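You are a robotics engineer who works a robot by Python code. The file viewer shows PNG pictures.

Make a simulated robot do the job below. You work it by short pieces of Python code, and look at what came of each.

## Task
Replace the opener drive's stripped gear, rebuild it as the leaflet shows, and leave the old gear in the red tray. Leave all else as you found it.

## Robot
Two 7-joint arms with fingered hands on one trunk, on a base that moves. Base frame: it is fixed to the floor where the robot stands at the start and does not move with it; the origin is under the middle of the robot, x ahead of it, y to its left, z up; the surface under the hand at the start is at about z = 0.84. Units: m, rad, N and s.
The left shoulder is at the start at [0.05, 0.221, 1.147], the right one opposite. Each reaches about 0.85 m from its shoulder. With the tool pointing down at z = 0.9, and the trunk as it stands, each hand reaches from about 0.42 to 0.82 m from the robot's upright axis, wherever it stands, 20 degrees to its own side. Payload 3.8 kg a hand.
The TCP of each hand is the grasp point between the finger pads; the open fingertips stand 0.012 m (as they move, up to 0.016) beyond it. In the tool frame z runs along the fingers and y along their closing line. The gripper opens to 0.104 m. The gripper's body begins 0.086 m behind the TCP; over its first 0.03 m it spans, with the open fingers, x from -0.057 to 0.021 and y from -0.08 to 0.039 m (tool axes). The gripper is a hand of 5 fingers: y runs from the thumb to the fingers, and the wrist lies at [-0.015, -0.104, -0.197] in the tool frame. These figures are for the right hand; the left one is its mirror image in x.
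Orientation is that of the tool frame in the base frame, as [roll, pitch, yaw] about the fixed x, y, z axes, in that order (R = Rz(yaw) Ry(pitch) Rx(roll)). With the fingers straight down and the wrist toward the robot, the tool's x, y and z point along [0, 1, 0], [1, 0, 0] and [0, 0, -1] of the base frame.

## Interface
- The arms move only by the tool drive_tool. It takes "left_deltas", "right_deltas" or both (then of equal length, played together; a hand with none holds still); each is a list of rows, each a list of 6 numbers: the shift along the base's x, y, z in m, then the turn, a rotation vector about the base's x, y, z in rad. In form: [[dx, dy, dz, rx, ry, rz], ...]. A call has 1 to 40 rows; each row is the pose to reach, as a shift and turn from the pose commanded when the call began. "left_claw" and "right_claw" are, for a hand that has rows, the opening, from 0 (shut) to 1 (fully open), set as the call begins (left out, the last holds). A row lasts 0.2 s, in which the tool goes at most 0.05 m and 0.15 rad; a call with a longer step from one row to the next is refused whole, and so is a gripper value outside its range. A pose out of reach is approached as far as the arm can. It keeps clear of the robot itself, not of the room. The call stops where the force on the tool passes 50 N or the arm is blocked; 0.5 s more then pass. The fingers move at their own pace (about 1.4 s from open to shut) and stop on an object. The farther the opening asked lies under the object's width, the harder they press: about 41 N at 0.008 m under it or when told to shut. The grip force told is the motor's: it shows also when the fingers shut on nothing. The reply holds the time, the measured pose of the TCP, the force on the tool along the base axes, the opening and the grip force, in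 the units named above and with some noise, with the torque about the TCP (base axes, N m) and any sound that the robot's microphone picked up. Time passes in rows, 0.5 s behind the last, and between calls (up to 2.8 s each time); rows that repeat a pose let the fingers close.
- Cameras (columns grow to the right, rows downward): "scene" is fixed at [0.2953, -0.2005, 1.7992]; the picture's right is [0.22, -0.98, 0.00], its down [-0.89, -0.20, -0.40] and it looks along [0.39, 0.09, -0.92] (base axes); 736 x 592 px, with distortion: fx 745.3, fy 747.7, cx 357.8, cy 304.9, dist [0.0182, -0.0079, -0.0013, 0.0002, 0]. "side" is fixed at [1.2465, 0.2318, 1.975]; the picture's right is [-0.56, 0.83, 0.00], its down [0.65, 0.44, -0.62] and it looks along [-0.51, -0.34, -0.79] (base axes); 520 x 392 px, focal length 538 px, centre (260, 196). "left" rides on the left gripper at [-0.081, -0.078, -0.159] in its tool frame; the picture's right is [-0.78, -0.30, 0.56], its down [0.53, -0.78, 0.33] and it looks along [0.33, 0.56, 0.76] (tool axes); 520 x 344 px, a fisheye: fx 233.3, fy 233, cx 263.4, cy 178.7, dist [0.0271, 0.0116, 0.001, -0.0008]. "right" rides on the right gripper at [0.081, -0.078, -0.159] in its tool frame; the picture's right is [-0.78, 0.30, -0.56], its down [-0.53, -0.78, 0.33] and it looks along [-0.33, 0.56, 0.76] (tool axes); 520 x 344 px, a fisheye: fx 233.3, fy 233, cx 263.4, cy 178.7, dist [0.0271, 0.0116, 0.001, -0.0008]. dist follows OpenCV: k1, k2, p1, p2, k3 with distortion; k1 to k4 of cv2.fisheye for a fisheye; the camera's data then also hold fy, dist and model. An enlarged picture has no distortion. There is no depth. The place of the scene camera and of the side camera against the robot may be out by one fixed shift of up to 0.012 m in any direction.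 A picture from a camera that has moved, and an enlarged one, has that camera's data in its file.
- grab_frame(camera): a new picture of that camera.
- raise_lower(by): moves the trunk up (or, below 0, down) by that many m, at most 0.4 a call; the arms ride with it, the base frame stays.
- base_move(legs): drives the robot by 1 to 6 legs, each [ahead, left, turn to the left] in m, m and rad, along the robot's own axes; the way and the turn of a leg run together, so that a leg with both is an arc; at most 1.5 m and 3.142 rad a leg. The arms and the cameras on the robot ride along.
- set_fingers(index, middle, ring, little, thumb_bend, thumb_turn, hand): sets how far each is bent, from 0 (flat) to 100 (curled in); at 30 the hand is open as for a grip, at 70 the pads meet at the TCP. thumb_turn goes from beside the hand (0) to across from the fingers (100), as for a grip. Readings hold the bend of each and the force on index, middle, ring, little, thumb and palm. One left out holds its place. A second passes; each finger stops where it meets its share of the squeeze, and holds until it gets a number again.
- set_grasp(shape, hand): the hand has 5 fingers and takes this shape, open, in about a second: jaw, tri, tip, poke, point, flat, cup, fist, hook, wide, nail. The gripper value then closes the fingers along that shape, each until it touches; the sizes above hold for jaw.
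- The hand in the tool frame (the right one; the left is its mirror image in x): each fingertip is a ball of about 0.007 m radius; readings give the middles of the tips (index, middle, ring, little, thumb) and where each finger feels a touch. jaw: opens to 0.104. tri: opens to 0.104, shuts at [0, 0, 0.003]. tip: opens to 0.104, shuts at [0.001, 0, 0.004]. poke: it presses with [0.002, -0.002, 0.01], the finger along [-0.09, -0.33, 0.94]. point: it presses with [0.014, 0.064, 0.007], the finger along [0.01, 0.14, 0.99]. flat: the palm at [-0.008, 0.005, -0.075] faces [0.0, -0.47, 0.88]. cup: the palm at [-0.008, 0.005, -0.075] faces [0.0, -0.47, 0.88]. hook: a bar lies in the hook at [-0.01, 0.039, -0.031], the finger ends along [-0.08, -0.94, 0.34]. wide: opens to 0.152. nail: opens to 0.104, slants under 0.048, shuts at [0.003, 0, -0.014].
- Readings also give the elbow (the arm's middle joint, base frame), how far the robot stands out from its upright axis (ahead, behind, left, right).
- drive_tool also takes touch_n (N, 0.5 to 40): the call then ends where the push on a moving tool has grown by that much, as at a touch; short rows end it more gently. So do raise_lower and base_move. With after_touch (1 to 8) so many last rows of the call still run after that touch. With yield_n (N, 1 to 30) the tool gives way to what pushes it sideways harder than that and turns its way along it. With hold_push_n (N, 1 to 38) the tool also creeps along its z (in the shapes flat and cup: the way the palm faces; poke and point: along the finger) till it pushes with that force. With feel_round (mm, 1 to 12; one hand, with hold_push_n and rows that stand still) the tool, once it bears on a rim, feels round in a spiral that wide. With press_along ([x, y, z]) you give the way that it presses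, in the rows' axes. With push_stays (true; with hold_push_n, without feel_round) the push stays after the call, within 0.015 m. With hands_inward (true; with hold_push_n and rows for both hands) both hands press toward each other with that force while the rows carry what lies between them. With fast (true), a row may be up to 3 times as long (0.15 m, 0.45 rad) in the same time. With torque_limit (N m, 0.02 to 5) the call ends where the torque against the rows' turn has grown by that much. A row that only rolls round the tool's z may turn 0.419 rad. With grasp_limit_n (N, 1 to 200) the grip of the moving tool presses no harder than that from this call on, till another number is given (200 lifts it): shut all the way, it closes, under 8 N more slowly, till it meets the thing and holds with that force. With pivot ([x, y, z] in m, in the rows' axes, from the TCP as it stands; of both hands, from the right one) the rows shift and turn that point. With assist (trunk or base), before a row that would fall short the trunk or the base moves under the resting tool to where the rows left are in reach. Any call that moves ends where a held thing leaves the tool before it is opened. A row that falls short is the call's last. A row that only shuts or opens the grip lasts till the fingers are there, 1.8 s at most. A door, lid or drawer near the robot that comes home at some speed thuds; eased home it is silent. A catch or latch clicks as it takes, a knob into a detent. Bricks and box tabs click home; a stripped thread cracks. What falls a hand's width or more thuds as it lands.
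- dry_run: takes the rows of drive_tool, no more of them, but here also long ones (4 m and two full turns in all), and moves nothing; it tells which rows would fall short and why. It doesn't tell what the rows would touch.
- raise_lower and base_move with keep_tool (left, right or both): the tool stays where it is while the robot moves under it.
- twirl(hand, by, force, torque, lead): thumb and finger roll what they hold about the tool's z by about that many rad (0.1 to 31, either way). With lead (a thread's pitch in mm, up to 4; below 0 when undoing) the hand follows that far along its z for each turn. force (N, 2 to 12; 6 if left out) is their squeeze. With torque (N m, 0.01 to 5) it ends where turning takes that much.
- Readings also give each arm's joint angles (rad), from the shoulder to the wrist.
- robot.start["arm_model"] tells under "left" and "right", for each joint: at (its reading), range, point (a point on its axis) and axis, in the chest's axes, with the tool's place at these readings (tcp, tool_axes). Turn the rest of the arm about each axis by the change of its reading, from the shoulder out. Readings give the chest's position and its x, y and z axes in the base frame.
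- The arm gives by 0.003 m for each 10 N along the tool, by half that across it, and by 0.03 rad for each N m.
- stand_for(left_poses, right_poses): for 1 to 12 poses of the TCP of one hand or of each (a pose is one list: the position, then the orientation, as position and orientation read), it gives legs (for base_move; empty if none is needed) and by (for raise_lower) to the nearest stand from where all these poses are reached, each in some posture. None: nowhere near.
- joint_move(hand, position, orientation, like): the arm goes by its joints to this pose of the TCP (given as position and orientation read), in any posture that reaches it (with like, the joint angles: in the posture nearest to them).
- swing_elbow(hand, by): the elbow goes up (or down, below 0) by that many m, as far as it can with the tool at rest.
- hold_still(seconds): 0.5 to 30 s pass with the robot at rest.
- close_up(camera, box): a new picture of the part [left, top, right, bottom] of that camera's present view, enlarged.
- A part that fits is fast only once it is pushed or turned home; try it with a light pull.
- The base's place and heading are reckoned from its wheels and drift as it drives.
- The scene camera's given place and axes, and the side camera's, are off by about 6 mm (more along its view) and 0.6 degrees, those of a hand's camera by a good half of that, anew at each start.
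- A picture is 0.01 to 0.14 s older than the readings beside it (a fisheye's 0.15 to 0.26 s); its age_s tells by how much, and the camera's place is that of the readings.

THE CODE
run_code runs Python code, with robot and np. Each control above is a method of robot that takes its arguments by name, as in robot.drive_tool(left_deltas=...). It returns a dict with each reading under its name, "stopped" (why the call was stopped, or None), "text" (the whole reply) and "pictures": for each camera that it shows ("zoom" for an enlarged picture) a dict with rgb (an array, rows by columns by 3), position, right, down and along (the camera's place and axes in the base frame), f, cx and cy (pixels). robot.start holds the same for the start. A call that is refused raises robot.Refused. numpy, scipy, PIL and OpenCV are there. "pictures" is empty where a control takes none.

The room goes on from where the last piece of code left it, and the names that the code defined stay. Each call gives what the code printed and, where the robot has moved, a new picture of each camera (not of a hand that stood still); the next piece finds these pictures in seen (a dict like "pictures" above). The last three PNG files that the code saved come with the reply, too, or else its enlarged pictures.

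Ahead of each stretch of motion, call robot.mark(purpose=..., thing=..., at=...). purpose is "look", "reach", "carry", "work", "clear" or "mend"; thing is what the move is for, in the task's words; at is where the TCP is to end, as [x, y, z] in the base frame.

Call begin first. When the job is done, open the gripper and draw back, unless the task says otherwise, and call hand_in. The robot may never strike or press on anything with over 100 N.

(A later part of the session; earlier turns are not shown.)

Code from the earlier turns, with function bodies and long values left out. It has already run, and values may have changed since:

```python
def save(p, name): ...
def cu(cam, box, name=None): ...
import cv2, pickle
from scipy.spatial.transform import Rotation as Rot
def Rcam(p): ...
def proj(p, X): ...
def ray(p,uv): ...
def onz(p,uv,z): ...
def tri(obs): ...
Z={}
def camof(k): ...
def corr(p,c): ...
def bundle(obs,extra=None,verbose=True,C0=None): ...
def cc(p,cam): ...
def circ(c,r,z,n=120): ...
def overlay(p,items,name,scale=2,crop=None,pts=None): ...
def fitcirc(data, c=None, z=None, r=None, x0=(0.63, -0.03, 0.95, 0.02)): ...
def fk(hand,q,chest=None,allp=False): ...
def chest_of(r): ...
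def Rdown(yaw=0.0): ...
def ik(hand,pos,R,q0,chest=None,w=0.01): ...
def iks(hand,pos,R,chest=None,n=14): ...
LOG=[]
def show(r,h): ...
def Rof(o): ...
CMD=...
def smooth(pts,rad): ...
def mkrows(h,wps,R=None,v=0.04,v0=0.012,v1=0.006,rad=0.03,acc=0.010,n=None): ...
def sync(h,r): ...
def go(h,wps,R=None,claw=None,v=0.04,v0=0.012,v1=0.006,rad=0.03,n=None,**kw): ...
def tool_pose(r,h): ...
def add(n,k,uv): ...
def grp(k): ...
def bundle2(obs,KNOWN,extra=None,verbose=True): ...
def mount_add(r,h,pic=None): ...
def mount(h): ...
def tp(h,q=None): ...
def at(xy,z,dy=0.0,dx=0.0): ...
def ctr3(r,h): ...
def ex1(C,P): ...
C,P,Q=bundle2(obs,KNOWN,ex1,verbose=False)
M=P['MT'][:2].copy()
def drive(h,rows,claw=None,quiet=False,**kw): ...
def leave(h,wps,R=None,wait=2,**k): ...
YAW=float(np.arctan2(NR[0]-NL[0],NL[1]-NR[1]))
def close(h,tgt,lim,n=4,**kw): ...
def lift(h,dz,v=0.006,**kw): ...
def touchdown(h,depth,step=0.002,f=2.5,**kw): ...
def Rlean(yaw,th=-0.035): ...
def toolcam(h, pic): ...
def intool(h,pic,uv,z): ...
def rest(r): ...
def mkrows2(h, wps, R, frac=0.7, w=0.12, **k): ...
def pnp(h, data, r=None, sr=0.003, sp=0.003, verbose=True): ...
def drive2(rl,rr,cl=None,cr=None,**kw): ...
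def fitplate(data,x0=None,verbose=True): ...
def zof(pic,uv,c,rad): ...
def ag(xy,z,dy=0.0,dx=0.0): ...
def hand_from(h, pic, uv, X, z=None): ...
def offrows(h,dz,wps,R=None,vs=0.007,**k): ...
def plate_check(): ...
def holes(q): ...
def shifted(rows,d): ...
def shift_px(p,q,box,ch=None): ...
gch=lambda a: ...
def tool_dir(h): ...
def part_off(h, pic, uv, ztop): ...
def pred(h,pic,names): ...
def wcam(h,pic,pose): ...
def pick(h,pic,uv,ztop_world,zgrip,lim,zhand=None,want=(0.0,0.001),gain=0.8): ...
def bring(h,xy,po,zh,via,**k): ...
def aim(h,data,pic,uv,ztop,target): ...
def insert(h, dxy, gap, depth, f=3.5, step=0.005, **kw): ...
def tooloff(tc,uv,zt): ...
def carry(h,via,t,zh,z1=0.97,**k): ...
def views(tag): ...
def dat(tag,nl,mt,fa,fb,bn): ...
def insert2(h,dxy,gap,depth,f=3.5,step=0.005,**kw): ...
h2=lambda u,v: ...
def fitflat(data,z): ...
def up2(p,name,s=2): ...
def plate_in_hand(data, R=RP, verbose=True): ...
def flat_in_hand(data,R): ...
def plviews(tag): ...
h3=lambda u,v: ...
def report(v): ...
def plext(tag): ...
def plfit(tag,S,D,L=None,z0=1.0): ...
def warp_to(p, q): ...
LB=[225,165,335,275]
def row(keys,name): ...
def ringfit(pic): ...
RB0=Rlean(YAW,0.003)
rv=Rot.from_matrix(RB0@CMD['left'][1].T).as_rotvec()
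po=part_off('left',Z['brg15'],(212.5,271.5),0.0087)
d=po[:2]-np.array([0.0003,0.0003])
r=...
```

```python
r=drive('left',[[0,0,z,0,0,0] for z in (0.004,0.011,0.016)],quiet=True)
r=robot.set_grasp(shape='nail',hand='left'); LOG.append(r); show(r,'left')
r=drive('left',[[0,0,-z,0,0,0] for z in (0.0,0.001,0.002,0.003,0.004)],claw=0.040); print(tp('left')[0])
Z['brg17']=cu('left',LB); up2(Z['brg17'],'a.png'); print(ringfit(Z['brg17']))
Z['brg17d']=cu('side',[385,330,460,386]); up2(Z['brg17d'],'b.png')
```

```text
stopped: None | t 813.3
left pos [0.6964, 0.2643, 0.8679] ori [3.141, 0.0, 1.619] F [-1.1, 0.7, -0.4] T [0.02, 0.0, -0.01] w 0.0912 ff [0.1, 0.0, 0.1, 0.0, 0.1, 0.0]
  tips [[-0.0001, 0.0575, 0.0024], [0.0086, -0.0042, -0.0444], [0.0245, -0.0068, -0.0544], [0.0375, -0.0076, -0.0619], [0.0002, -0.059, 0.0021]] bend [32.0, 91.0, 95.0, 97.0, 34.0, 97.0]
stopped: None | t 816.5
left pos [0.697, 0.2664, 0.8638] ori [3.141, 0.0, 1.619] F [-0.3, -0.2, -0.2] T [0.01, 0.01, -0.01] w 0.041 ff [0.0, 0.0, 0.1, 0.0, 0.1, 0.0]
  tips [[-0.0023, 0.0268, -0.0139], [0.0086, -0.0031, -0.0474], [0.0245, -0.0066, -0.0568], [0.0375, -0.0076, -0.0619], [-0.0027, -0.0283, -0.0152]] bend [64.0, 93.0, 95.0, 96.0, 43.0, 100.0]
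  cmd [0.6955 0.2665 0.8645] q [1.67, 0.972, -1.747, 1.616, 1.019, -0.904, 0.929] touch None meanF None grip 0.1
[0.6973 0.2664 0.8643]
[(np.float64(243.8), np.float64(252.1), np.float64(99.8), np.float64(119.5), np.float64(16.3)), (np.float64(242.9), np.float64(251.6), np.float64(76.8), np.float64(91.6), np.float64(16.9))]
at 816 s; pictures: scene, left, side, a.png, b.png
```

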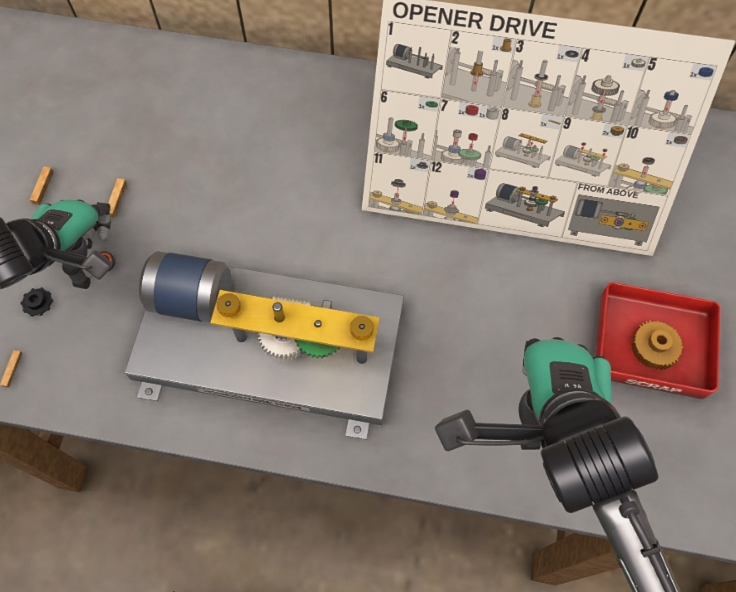

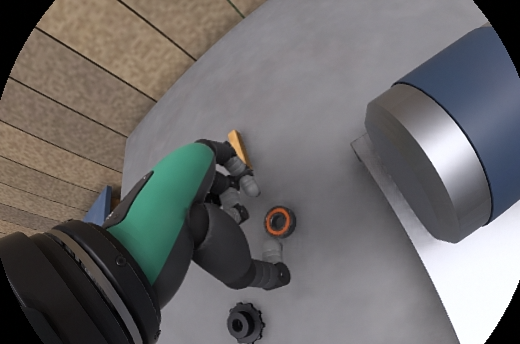

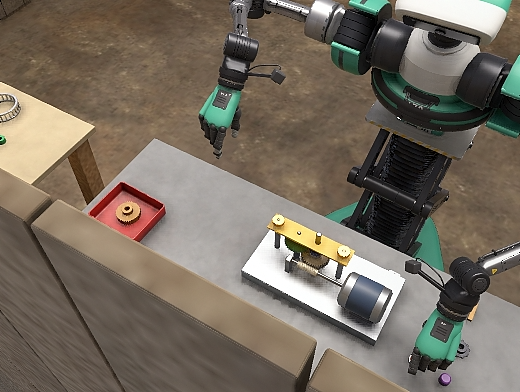

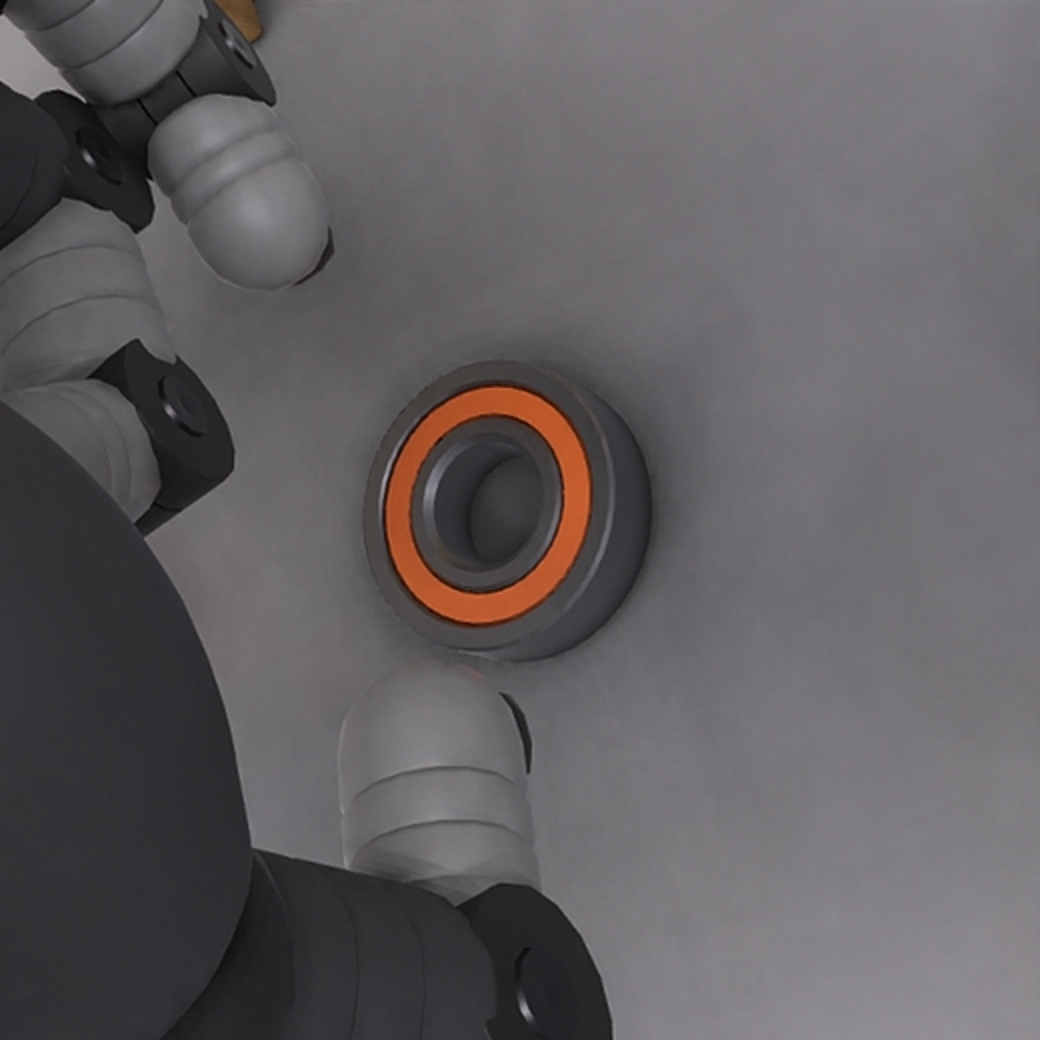

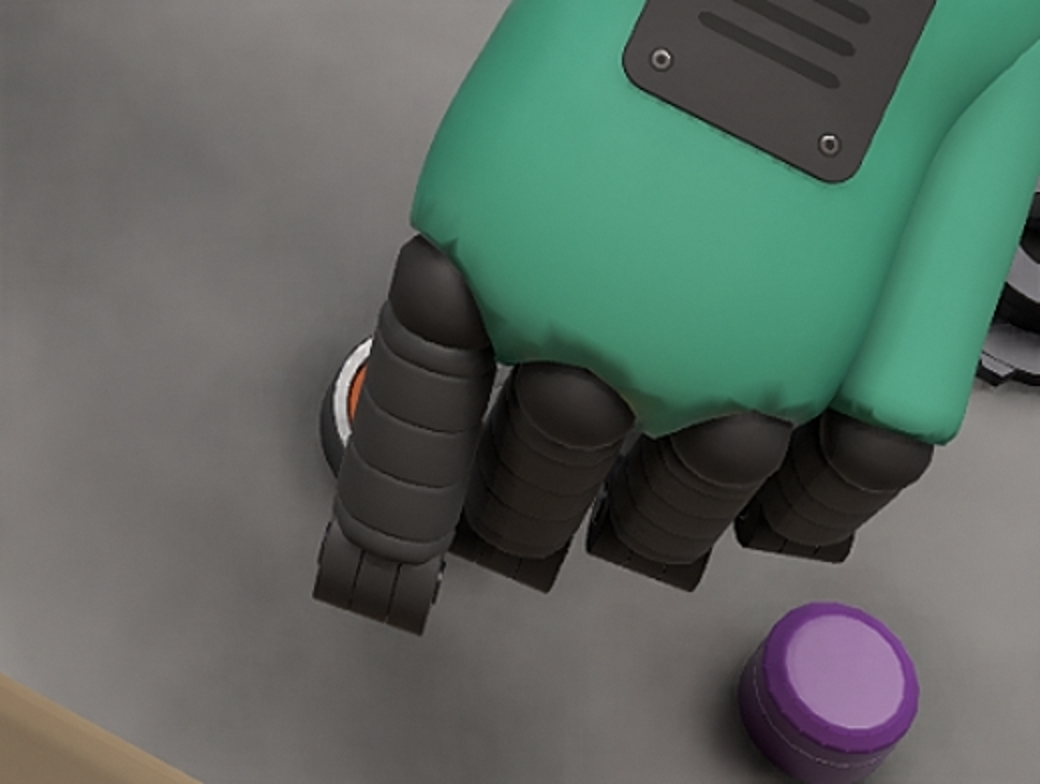

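```python
po=part_off('left',Z['brg17'],(242.3,251.2),0.0155); print(po,CMD['left'][1].T@po)
d=po[:2]-(CMD['left'][1]@np.array([-0.0025,-0.0005,0]))[:2]; print(d)
zs=(0.003,0.008,0.013,0.018,0.022,0.025,0.027,0.029,0.031,0.033,0.035)
r=drive('left',[[float(d[0]),float(d[1]),-z,0,0,0] for z in zs],touch_n=2.5); print(tp('left')[0])
Z['brg18']=cu('left',[205,160,315,270]); up2(Z['brg18'],'a.png'); print(ringfit(Z['brg18']))
```

```text
[ 0.0017 -0.0002 -0.0155] [-0.0003  0.0017  0.0155]
[0.0021 0.0023]
stopped: stopped in row 11 (left hand): the force on the tool changed by as much as was asked; the commanded pose now lies on the row's line, as far along as the tool got | t 819.1
left pos [0.6996, 0.2667, 0.8343] ori [3.14, 0.0, 1.619] F [-0.5, 0.1, 1.8] T [-0.01, -0.03, 0.0] w 0.0401 ff [1.7, 0.0, 0.0, 0.0, 0.1, 0.1]
  tips [[-0.0006, 0.0271, -0.0146], [0.0086, -0.0031, -0.0474], [0.0245, -0.0066, -0.0568], [0.0375, -0.0076, -0.0619], [-0.0027, -0.0283, -0.0152]] bend [65.0, 93.0, 95.0, 96.0, 43.0, 100.0]
  cmd [0.6976 0.2688 0.8343] q [1.609, 0.948, -1.751, 1.571, 0.974, -0.85, 0.949] touch [[-0.0064, 0.0222, -0.0055], None, None, None, None] meanF None grip 0.0
[0.7003 0.2667 0.8349]
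[(np.float64(268.7), np.float64(260.7), np.float64(99.3), np.float64(128.2), np.float64(17.7))]
at 819 s; pictures: scene, left, side, a.png
```

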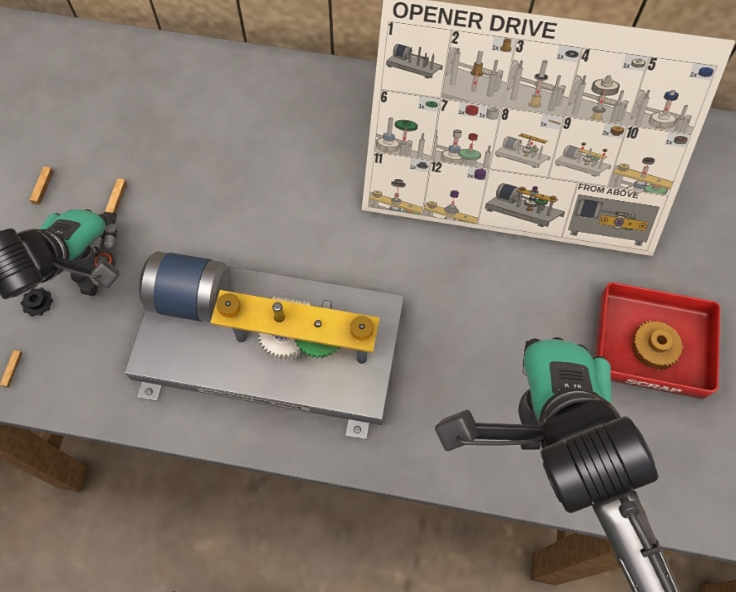

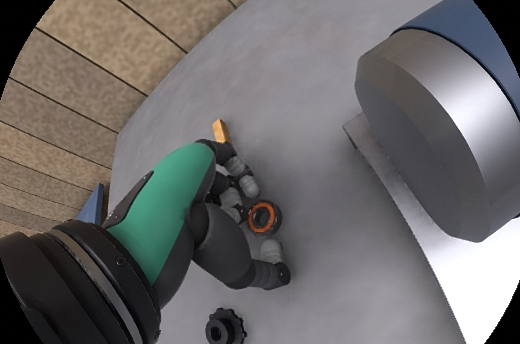

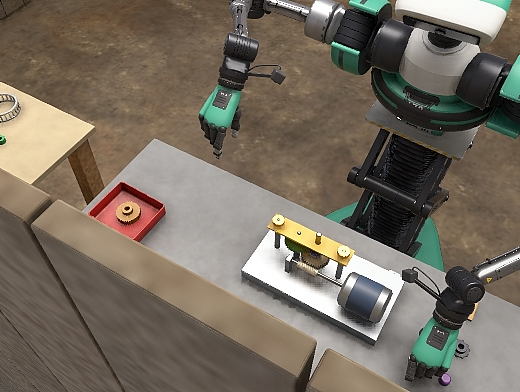

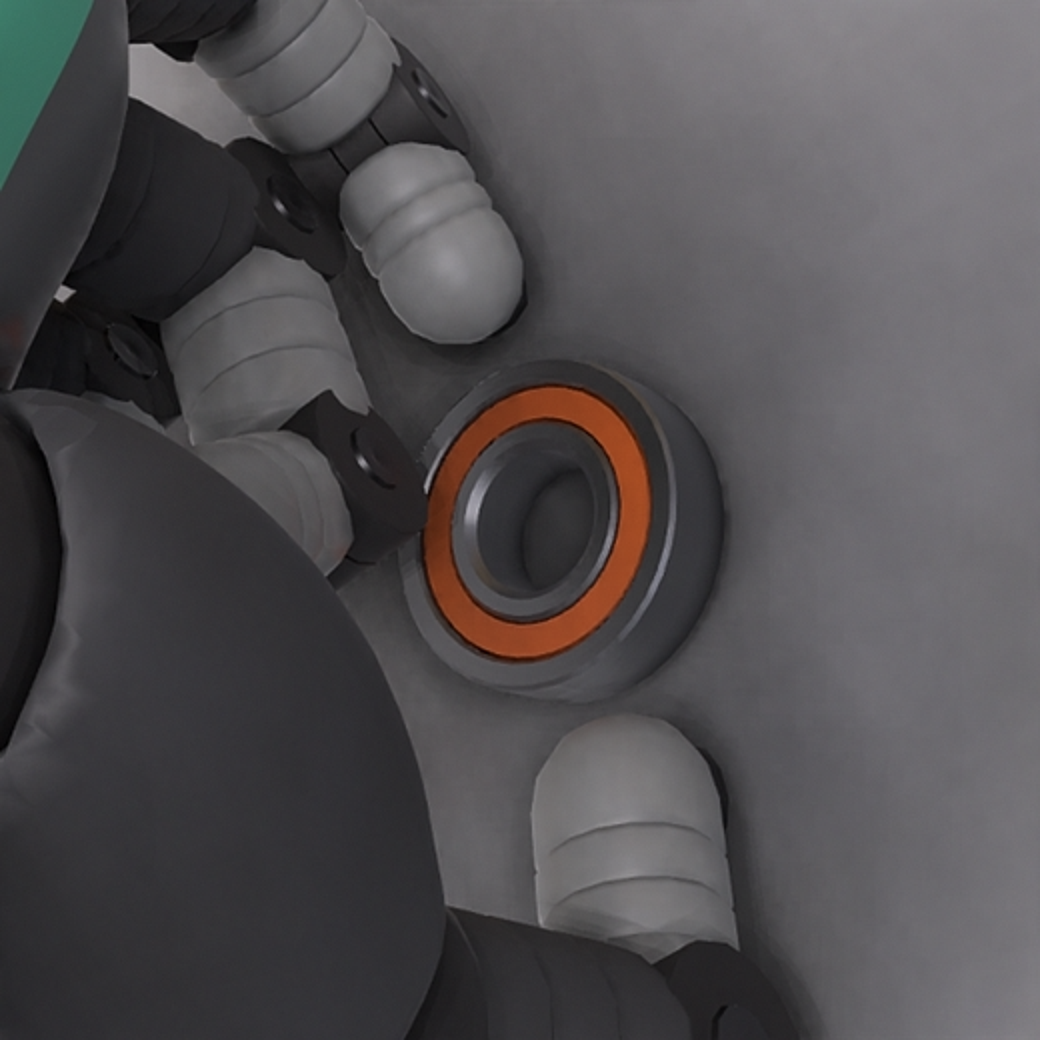

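```python
po=part_off('left',Z['brg18'],(266.8,259.8),-0.0142); print(po,CMD['left'][1].T@po)
pt=CMD['left'][1].T@po
d=(CMD['left'][1]@np.array([0.7*(pt[0]+0.0022),0.5*(pt[1]+0.0005),0]))[:2]; print(d)
assert np.linalg.norm(d)<0.002
c0=CMD['left'][0].copy()
r=drive('left',[[float(d[0]),float(d[1]),0,0,0,0]]*5,claw=0.0,grasp_limit_n=6,hold_push_n=3); print(tp('left')[0])
LN=[205,160,315,270]
Z['brg19']=cu('left',LN); up2(Z['brg19'],'a.png'); print(ringfit(Z['brg19']))
```

```text
[-0.0014 -0.0014  0.0142] [-0.0013 -0.0015 -0.0142]
[-0.0005  0.0006]
stopped: None | t 821.9
left pos [0.6992, 0.2696, 0.8339] ori [3.14, 0.0, 1.619] F [-0.4, -0.1, 2.9] T [0.0, -0.04, 0.0] w 0.0235 ff [8.6, 0.0, 0.0, 0.0, 7.6, 0.0]
  tips [[-0.0027, 0.0179, -0.0137], [0.0078, -0.0025, -0.0581], [0.0256, -0.0041, -0.0649], [0.0371, -0.0057, -0.0693], [-0.0023, -0.0217, -0.0147]] bend [72.0, 100.0, 100.0, 100.0, 50.0, 100.0]
  cmd [0.6992 0.2696 0.8339] q [1.607, 0.951, -1.751, 1.573, 0.972, -0.848, 0.949] touch [[-0.003, 0.0142, -0.0109], None, None, None, [-0.0025, -0.0158, -0.0144]] meanF [-0.7, 0.87, 3.02] grip 5.6
[0.7001 0.2682 0.8329]
[(np.float64(276.2), np.float64(257.1), np.float64(108.3), np.float64(136.7), np.float64(19.8)), (np.float64(274.7), np.float64(256.6), np.float64(85.3), np.float64(106.9), np.float64(18.0))]
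at 822 s; pictures: scene, left, side, a.png
```

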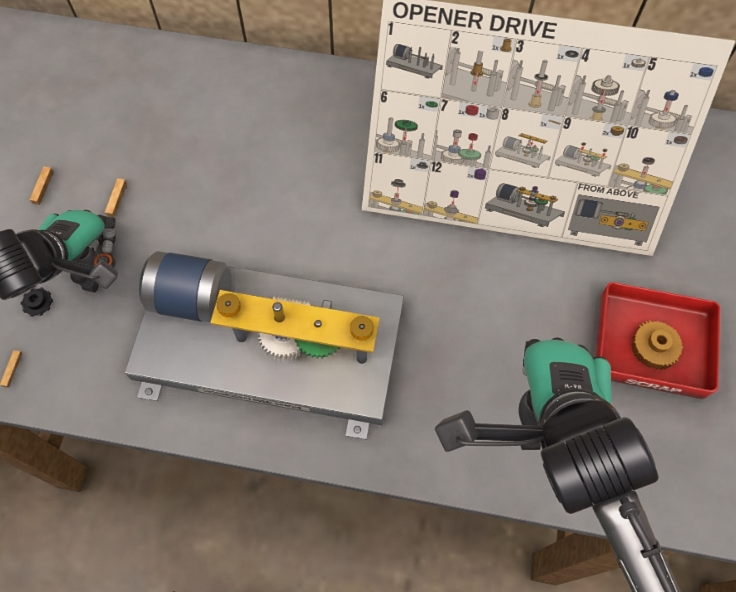

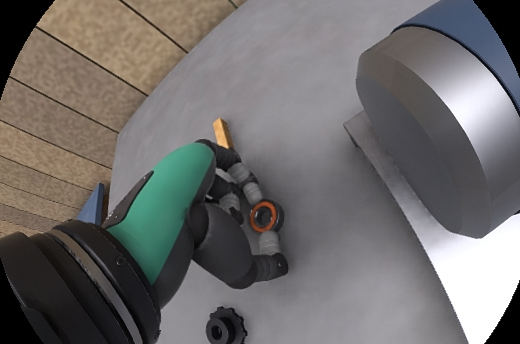

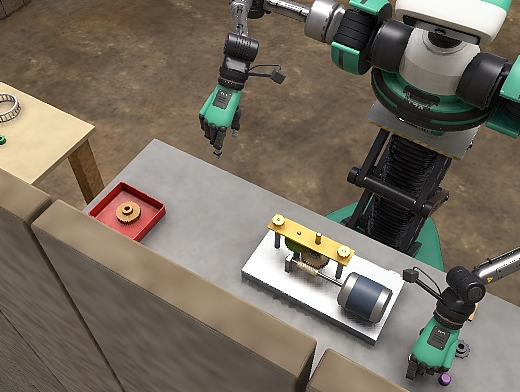

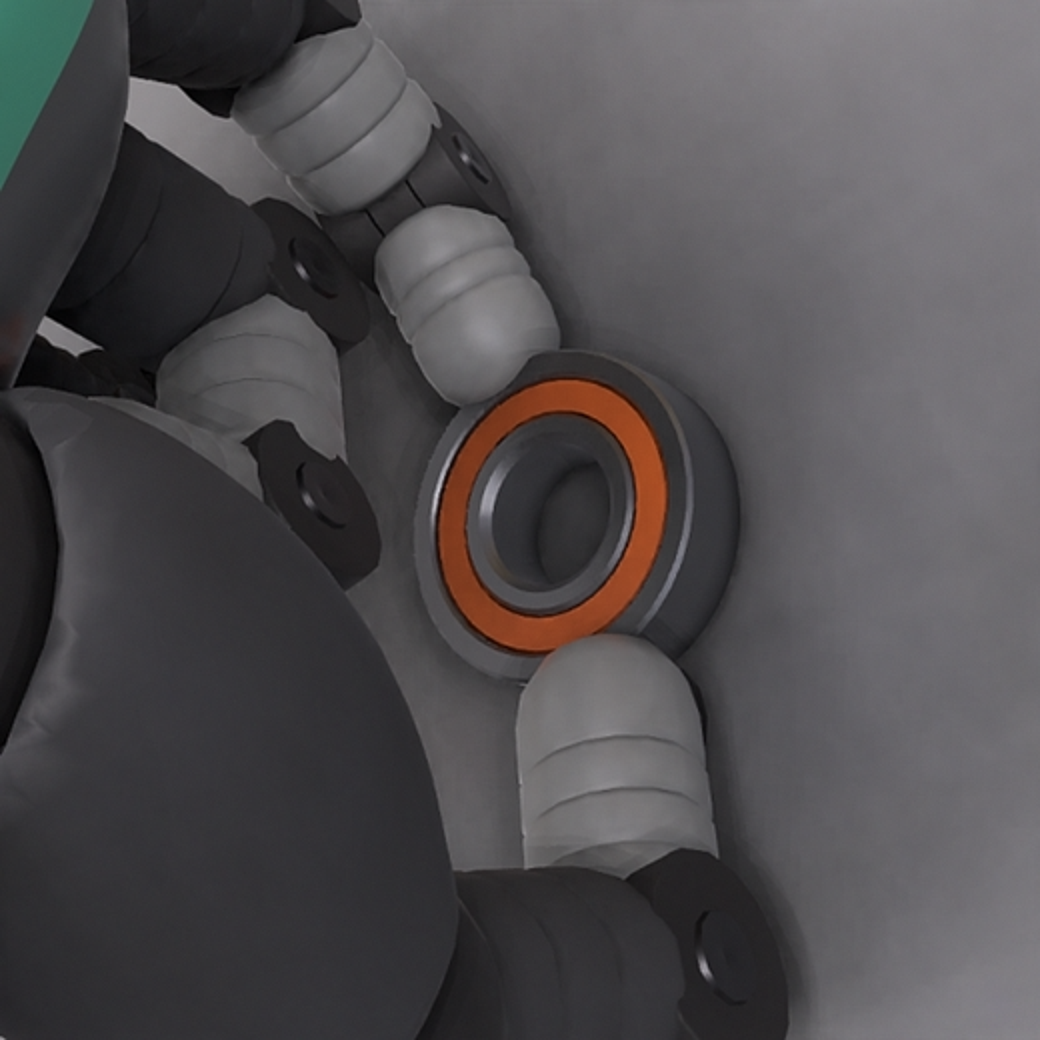

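```python
robot.mark(purpose='carry',thing='bearing',at=[0.6285,-0.0255,0.96])
r=drive('left',[[0,0,z,0,0,0] for z in (0.003,0.008,0.013,0.013)]); print(tp('left')[0])
Z['brg20']=cu('left',LN); up2(Z['brg20'],'a.png'); print(ringfit(Z['brg20']))
```

```text
stopped: None | t 822.9
left pos [0.6986, 0.2675, 0.8449] ori [3.141, 0.0, 1.619] F [0.5, 0.4, -0.8] T [0.0, 0.0, 0.02] w 0.0229 ff [5.9, 0.0, 0.0, 0.1, 6.0, 0.0]
  tips [[-0.0031, 0.0195, -0.0126], [0.0078, -0.0025, -0.0581], [0.0257, -0.0038, -0.0659], [0.0371, -0.0057, -0.0693], [-0.0023, -0.0217, -0.0147]] bend [72.0, 100.0, 100.0, 100.0, 50.0, 100.0]
  cmd [0.6992 0.2696 0.8469] q [1.625, 0.96, -1.737, 1.587, 0.993, -0.874, 0.932] touch [[-0.0022, 0.0141, -0.0137], None, None, None, [-0.0032, -0.0159, -0.0139]] meanF None grip 6.1
[0.6991 0.2682 0.8456]
[(np.float64(276.6), np.float64(255.8), np.float64(106.7), np.float64(136.7), np.float64(20.5)), (np.float64(275.0), np.float64(255.4), np.float64(83.5), np.float64(106.1), np.float64(19.7))]
at 823 s; pictures: scene, left, side, a.png
```

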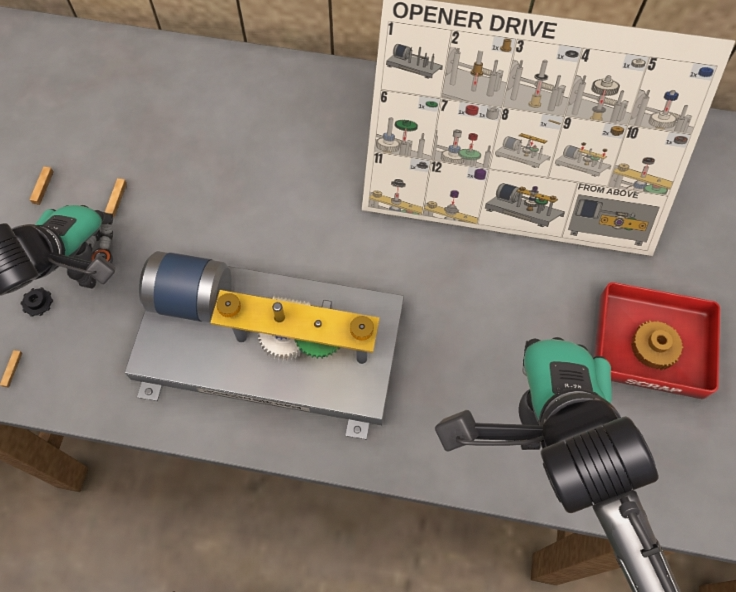

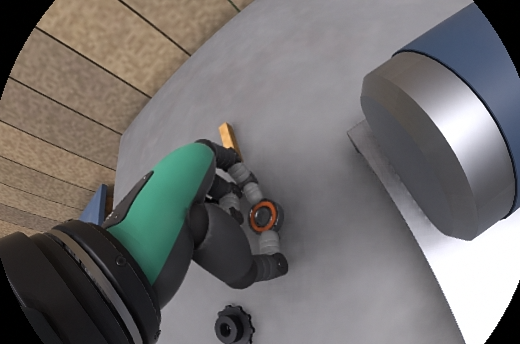

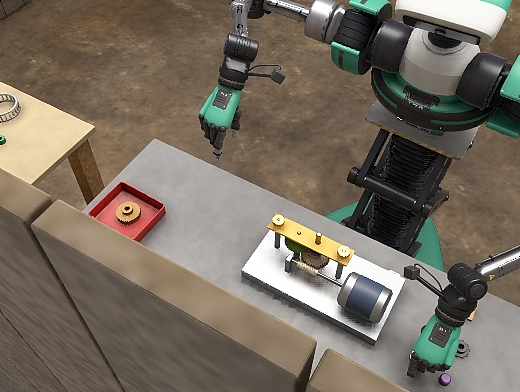

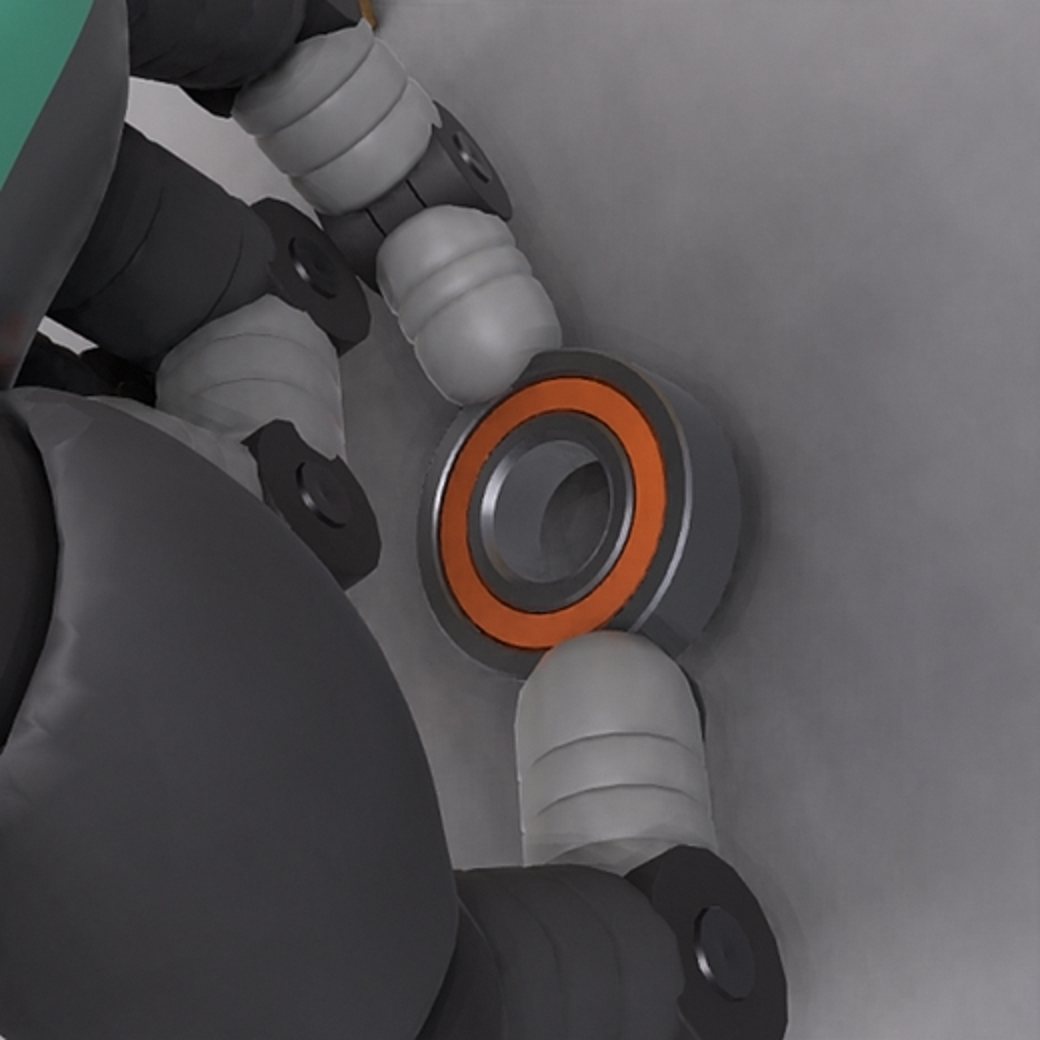

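```python
CMD['left'][0]=np.array([0.6989,0.268,0.8453])
po=part_off('left',Z['brg20'],(273.6,255),-0.0145); print(po)
t=np.asarray(M)[:2]-po[:2]+[0.0005,0.0005]
p0=CMD['left'][0].copy()
rows=mkrows('left',[at(p0[:2],0.985),at((0.645,0.07),1.018),at(t,1.016),at(t,0.9955)],v=0.034,v0=0.008,v1=0.002,acc=0.007,rad=[0.05,0.05,0.015])
print(np.round(np.array(rows)[:,:3]+p0,3).tolist())
r=drive('left',rows+[rows[-1]]); print(tp('left')[0])
def lviews(tag,box):
    Z[tag+'a']=cu('left',box); Z[tag+'b']=cu('left',[300,110,440,250]); Z[tag+'c']=cu('left',[390,200,480,310],'c.png')
    up2(Z[tag+'a'],'a.png'); up2(Z[tag+'b'],'b.png')
    pred('left',Z[tag+'a'],['MT','NL']); pred('left',Z[tag+'b'],['ID','NR']); pred('left',Z[tag+'c'],['FRa','FRb','BNR'])
lviews('brg21',LN); print(ringfit(Z['brg21a']))
```

```text
[-0.0014 -0.0032  0.0145]
[[0.699, 0.268, 0.856], [0.699, 0.268, 0.874], [0.699, 0.268, 0.899], [0.699, 0.268, 0.93], [0.698, 0.263, 0.962], [0.692, 0.242, 0.986], [0.683, 0.211, 0.994], [0.675, 0.18, 1.0], [0.666, 0.148, 1.005], [0.658, 0.117, 1.01], [0.65, 0.085, 1.014], [0.643, 0.052, 1.017], [0.637, 0.021, 1.017], [0.633, -0.004, 1.016], [0.63, -0.021, 1.012], [0.63, -0.024, 1.001], [0.63, -0.024, 0.996]]
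stopped: None | t 826.9
left pos [0.6296, -0.0248, 0.9944] ori [3.14, 0.006, 1.62] F [0.1, 0.4, -0.4] T [0.0, 0.02, -0.05] w 0.023 ff [6.7, 0.0, 0.0, 0.0, 6.8, 0.0]
  tips [[-0.003, 0.0178, -0.0145], [0.0078, -0.0025, -0.0581], [0.0257, -0.0038, -0.0659], [0.0371, -0.0057, -0.0693], [-0.0029, -0.0213, -0.0153]] bend [72.0, 100.0, 100.0, 100.0, 50.0, 100.0]
  cmd [ 0.6295 -0.0242  0.9955] q [1.88, 0.356, -1.627, 1.667, 1.091, -1.428, 1.408] touch [[-0.0019, 0.0135, -0.012], None, None, None, [-0.0028, -0.0147, -0.0145]] meanF None grip 5.7
[ 0.6306 -0.0252  0.995 ]
{'MT': [316.6, 270.7], 'NL': [134.8, 420.8]}
{'ID': [93.4, 317.4], 'NR': [257.0, 206.2]}
{'FRa': [166.9, 255.4], 'FRb': [248.0, 225.8], 'BNR': [261.9, 141.5]}
[(np.float64(277.4), np.float64(255.6), np.float64(108.2), np.float64(136.8), np.float64(19.8)), (np.float64(275.8), np.float64(255.3), np.float64(84.5), np.float64(106.3), np.float64(19.4))]
at 827 s; pictures: scene, left, side, c.png, a.png, b.png
```

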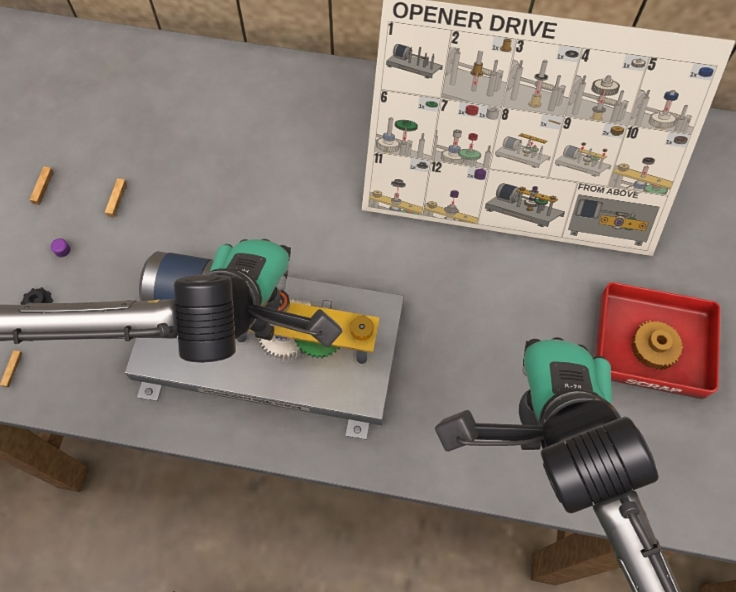

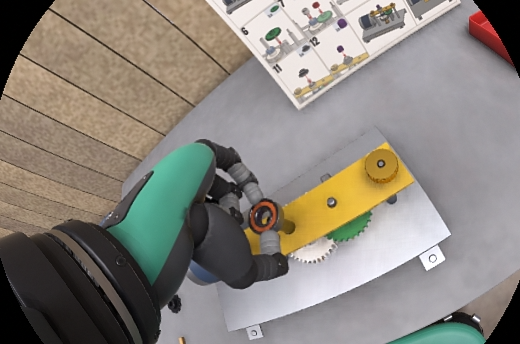

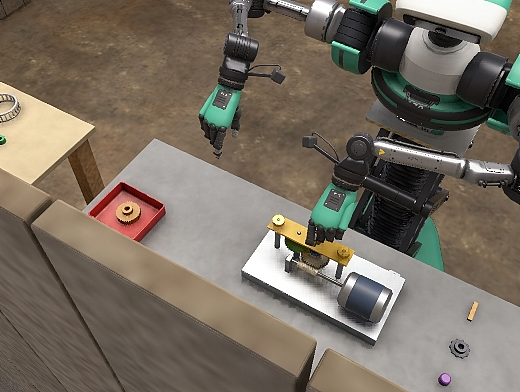

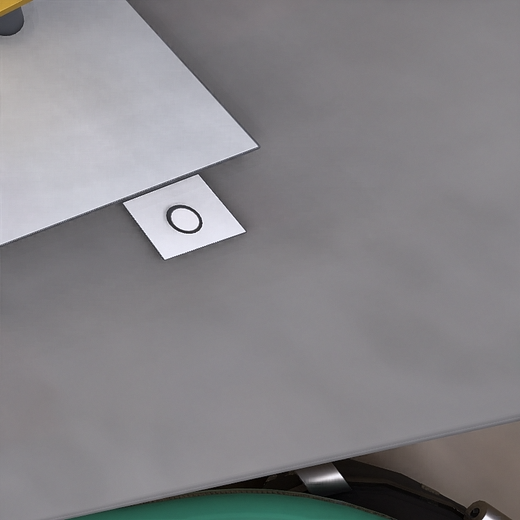

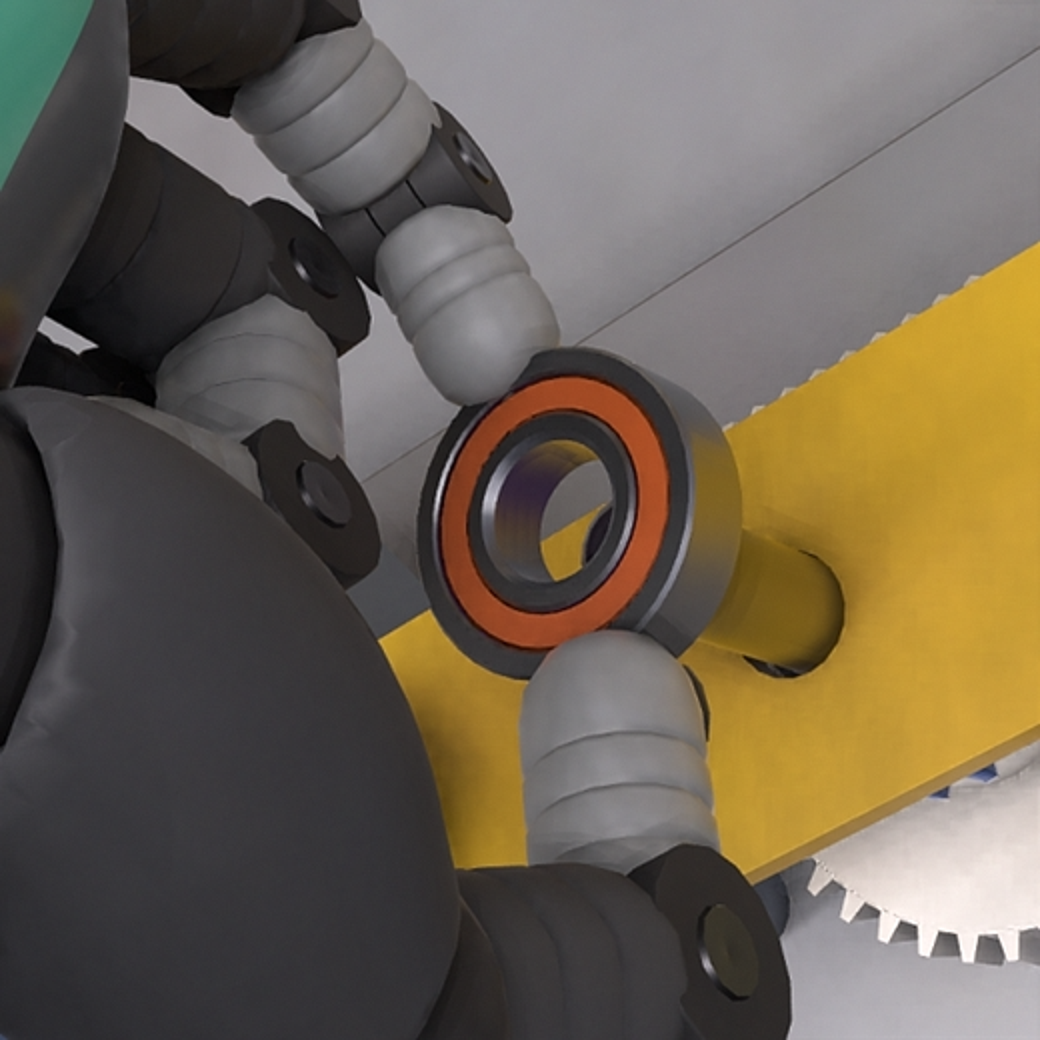

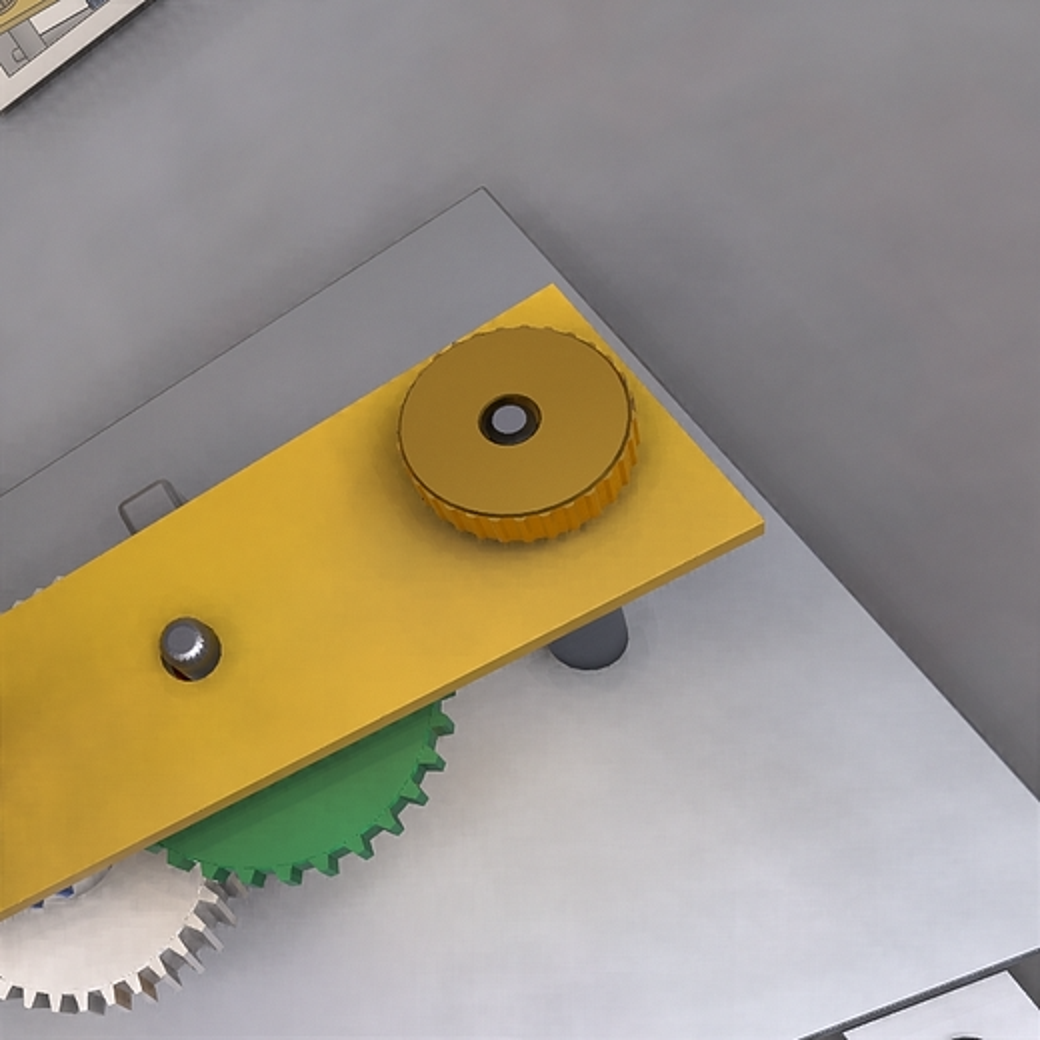

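```python
data=[(Z['brg21b'],P['ID'],h2(182,638)),(Z['brg21b'],P['NR'],h2(508.5,419.5)),(Z['brg21b'],P['BFR'],h2(483,186.5)),(Z['brg21c'],P['FRa'],(165,260)),(Z['brg21c'],P['FRb'],(246,232)),(Z['brg21c'],P['BNR'],(259,146.5))]
d,pp=aim('left',data,Z['brg21a'],(274.3,254.9),-0.0145,M)
pose=pnp('left',data,sp=0.0012,verbose=False); w=wcam('left',Z['brg21a'],pose); top=onz(w,(274.3,254.9),pose[0][2]+0.0145)
Z['brg21s']=cu('scene',[250,275,310,323]); sc=cc(Z['brg21s'],'scene')
overlay(sc,[circ(top,0.0124,top[2]),circ(top,0.0097,top[2]),circ(M,0.0124,top[2])],'b.png',scale=2,crop=(200,80,600,450))
overlay(w,[circ(top,0.0124,top[2]),circ(top,0.0066,top[2]-0.0085),circ(M,0.006,0.9955),circ(M,0.006,0.9643),circ(M,0.0048,0.9965)],'a.png',scale=4,crop=(190,160,440,360))
```

```text
pnp pos [ 0.6298 -0.0252  0.9949] d [ 0.0002 -0.001  -0.0006 -0.0024 -0.0039  0.0027] res [-0.3  1.2  0.1 -0.1  0.2 -0.  -0.5  0.  -0.1 -1.2  0.8 -0.2]
part [ 0.6283 -0.0284  1.0094] correction [-0.0006  0.0006]
at 827 s; pictures: b.png, a.png
```

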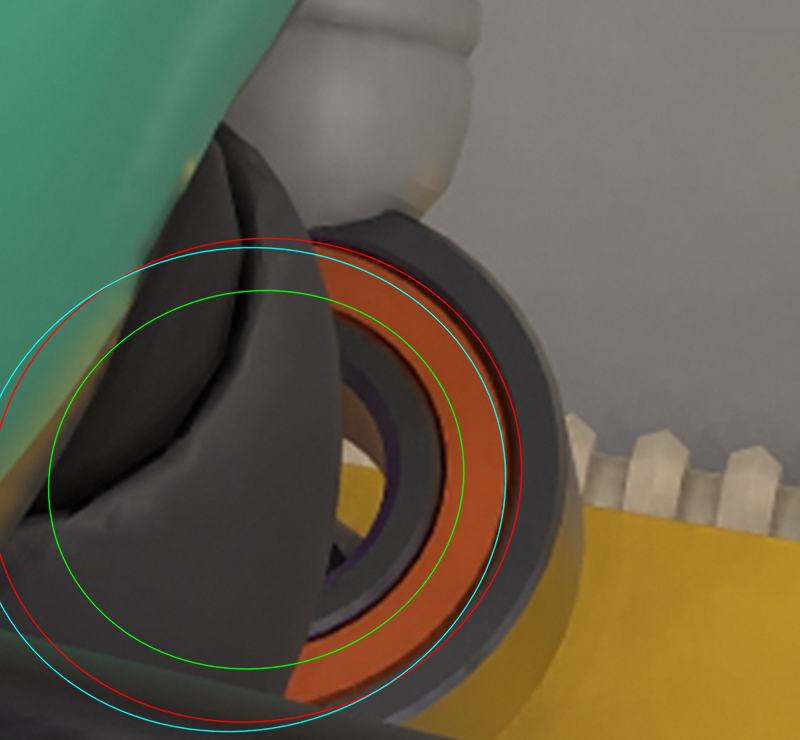

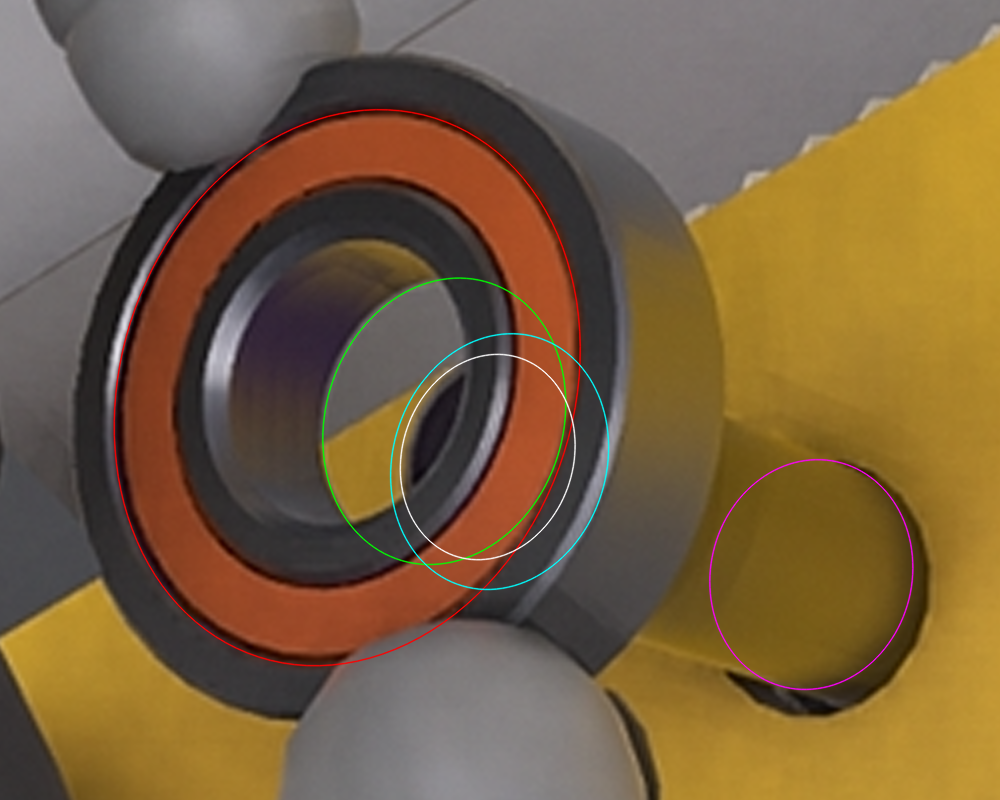

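```python
r=insert2('left',(-0.0008,0.0002),0.004,0.039,f=2.5); print(tp('left')[0])
Z['brg22']=cu('left',LN); up2(Z['brg22'],'a.png'); print(ringfit(Z['brg22']))
Z['brg22r']=cu('right',[40,15,130,105]); up2(Z['brg22r'],'b.png')
```

```text
stopped: stopped in row 7 (left hand): the force on the tool changed by as much as was asked; the commanded pose now lies on the row's line, as far along as the tool got | t 828.8
left pos [0.6291, -0.0231, 0.9883] ori [3.14, 0.006, 1.62] F [-1.2, 0.1, 0.3] T [0.0, -0.05, 0.04] w 0.0233 ff [6.0, 0.1, 0.1, 0.0, 6.8, 0.1]
  tips [[-0.003, 0.0178, -0.0145], [0.0078, -0.0025, -0.0581], [0.0257, -0.0038, -0.0659], [0.0371, -0.0057, -0.0693], [-0.0039, -0.0206, -0.0141]] bend [72.0, 100.0, 100.0, 100.0, 50.0, 100.0]
  cmd [ 0.6287 -0.024   0.9883] q [1.868, 0.361, -1.632, 1.676, 1.077, -1.422, 1.415] touch [[-0.0019, 0.0145, -0.0127], None, None, None, [-0.0037, -0.0158, -0.0148]] meanF None grip 6.3
[ 0.6297 -0.0236  0.989 ]
[(np.float64(278.5), np.float64(256.5), np.float64(106.6), np.float64(136.6), np.float64(18.0)), (np.float64(276.9), np.float64(256.0), np.float64(84.1), np.float64(106.5), np.float64(17.8))]
at 829 s; pictures: scene, left, side, a.png, b.png
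```

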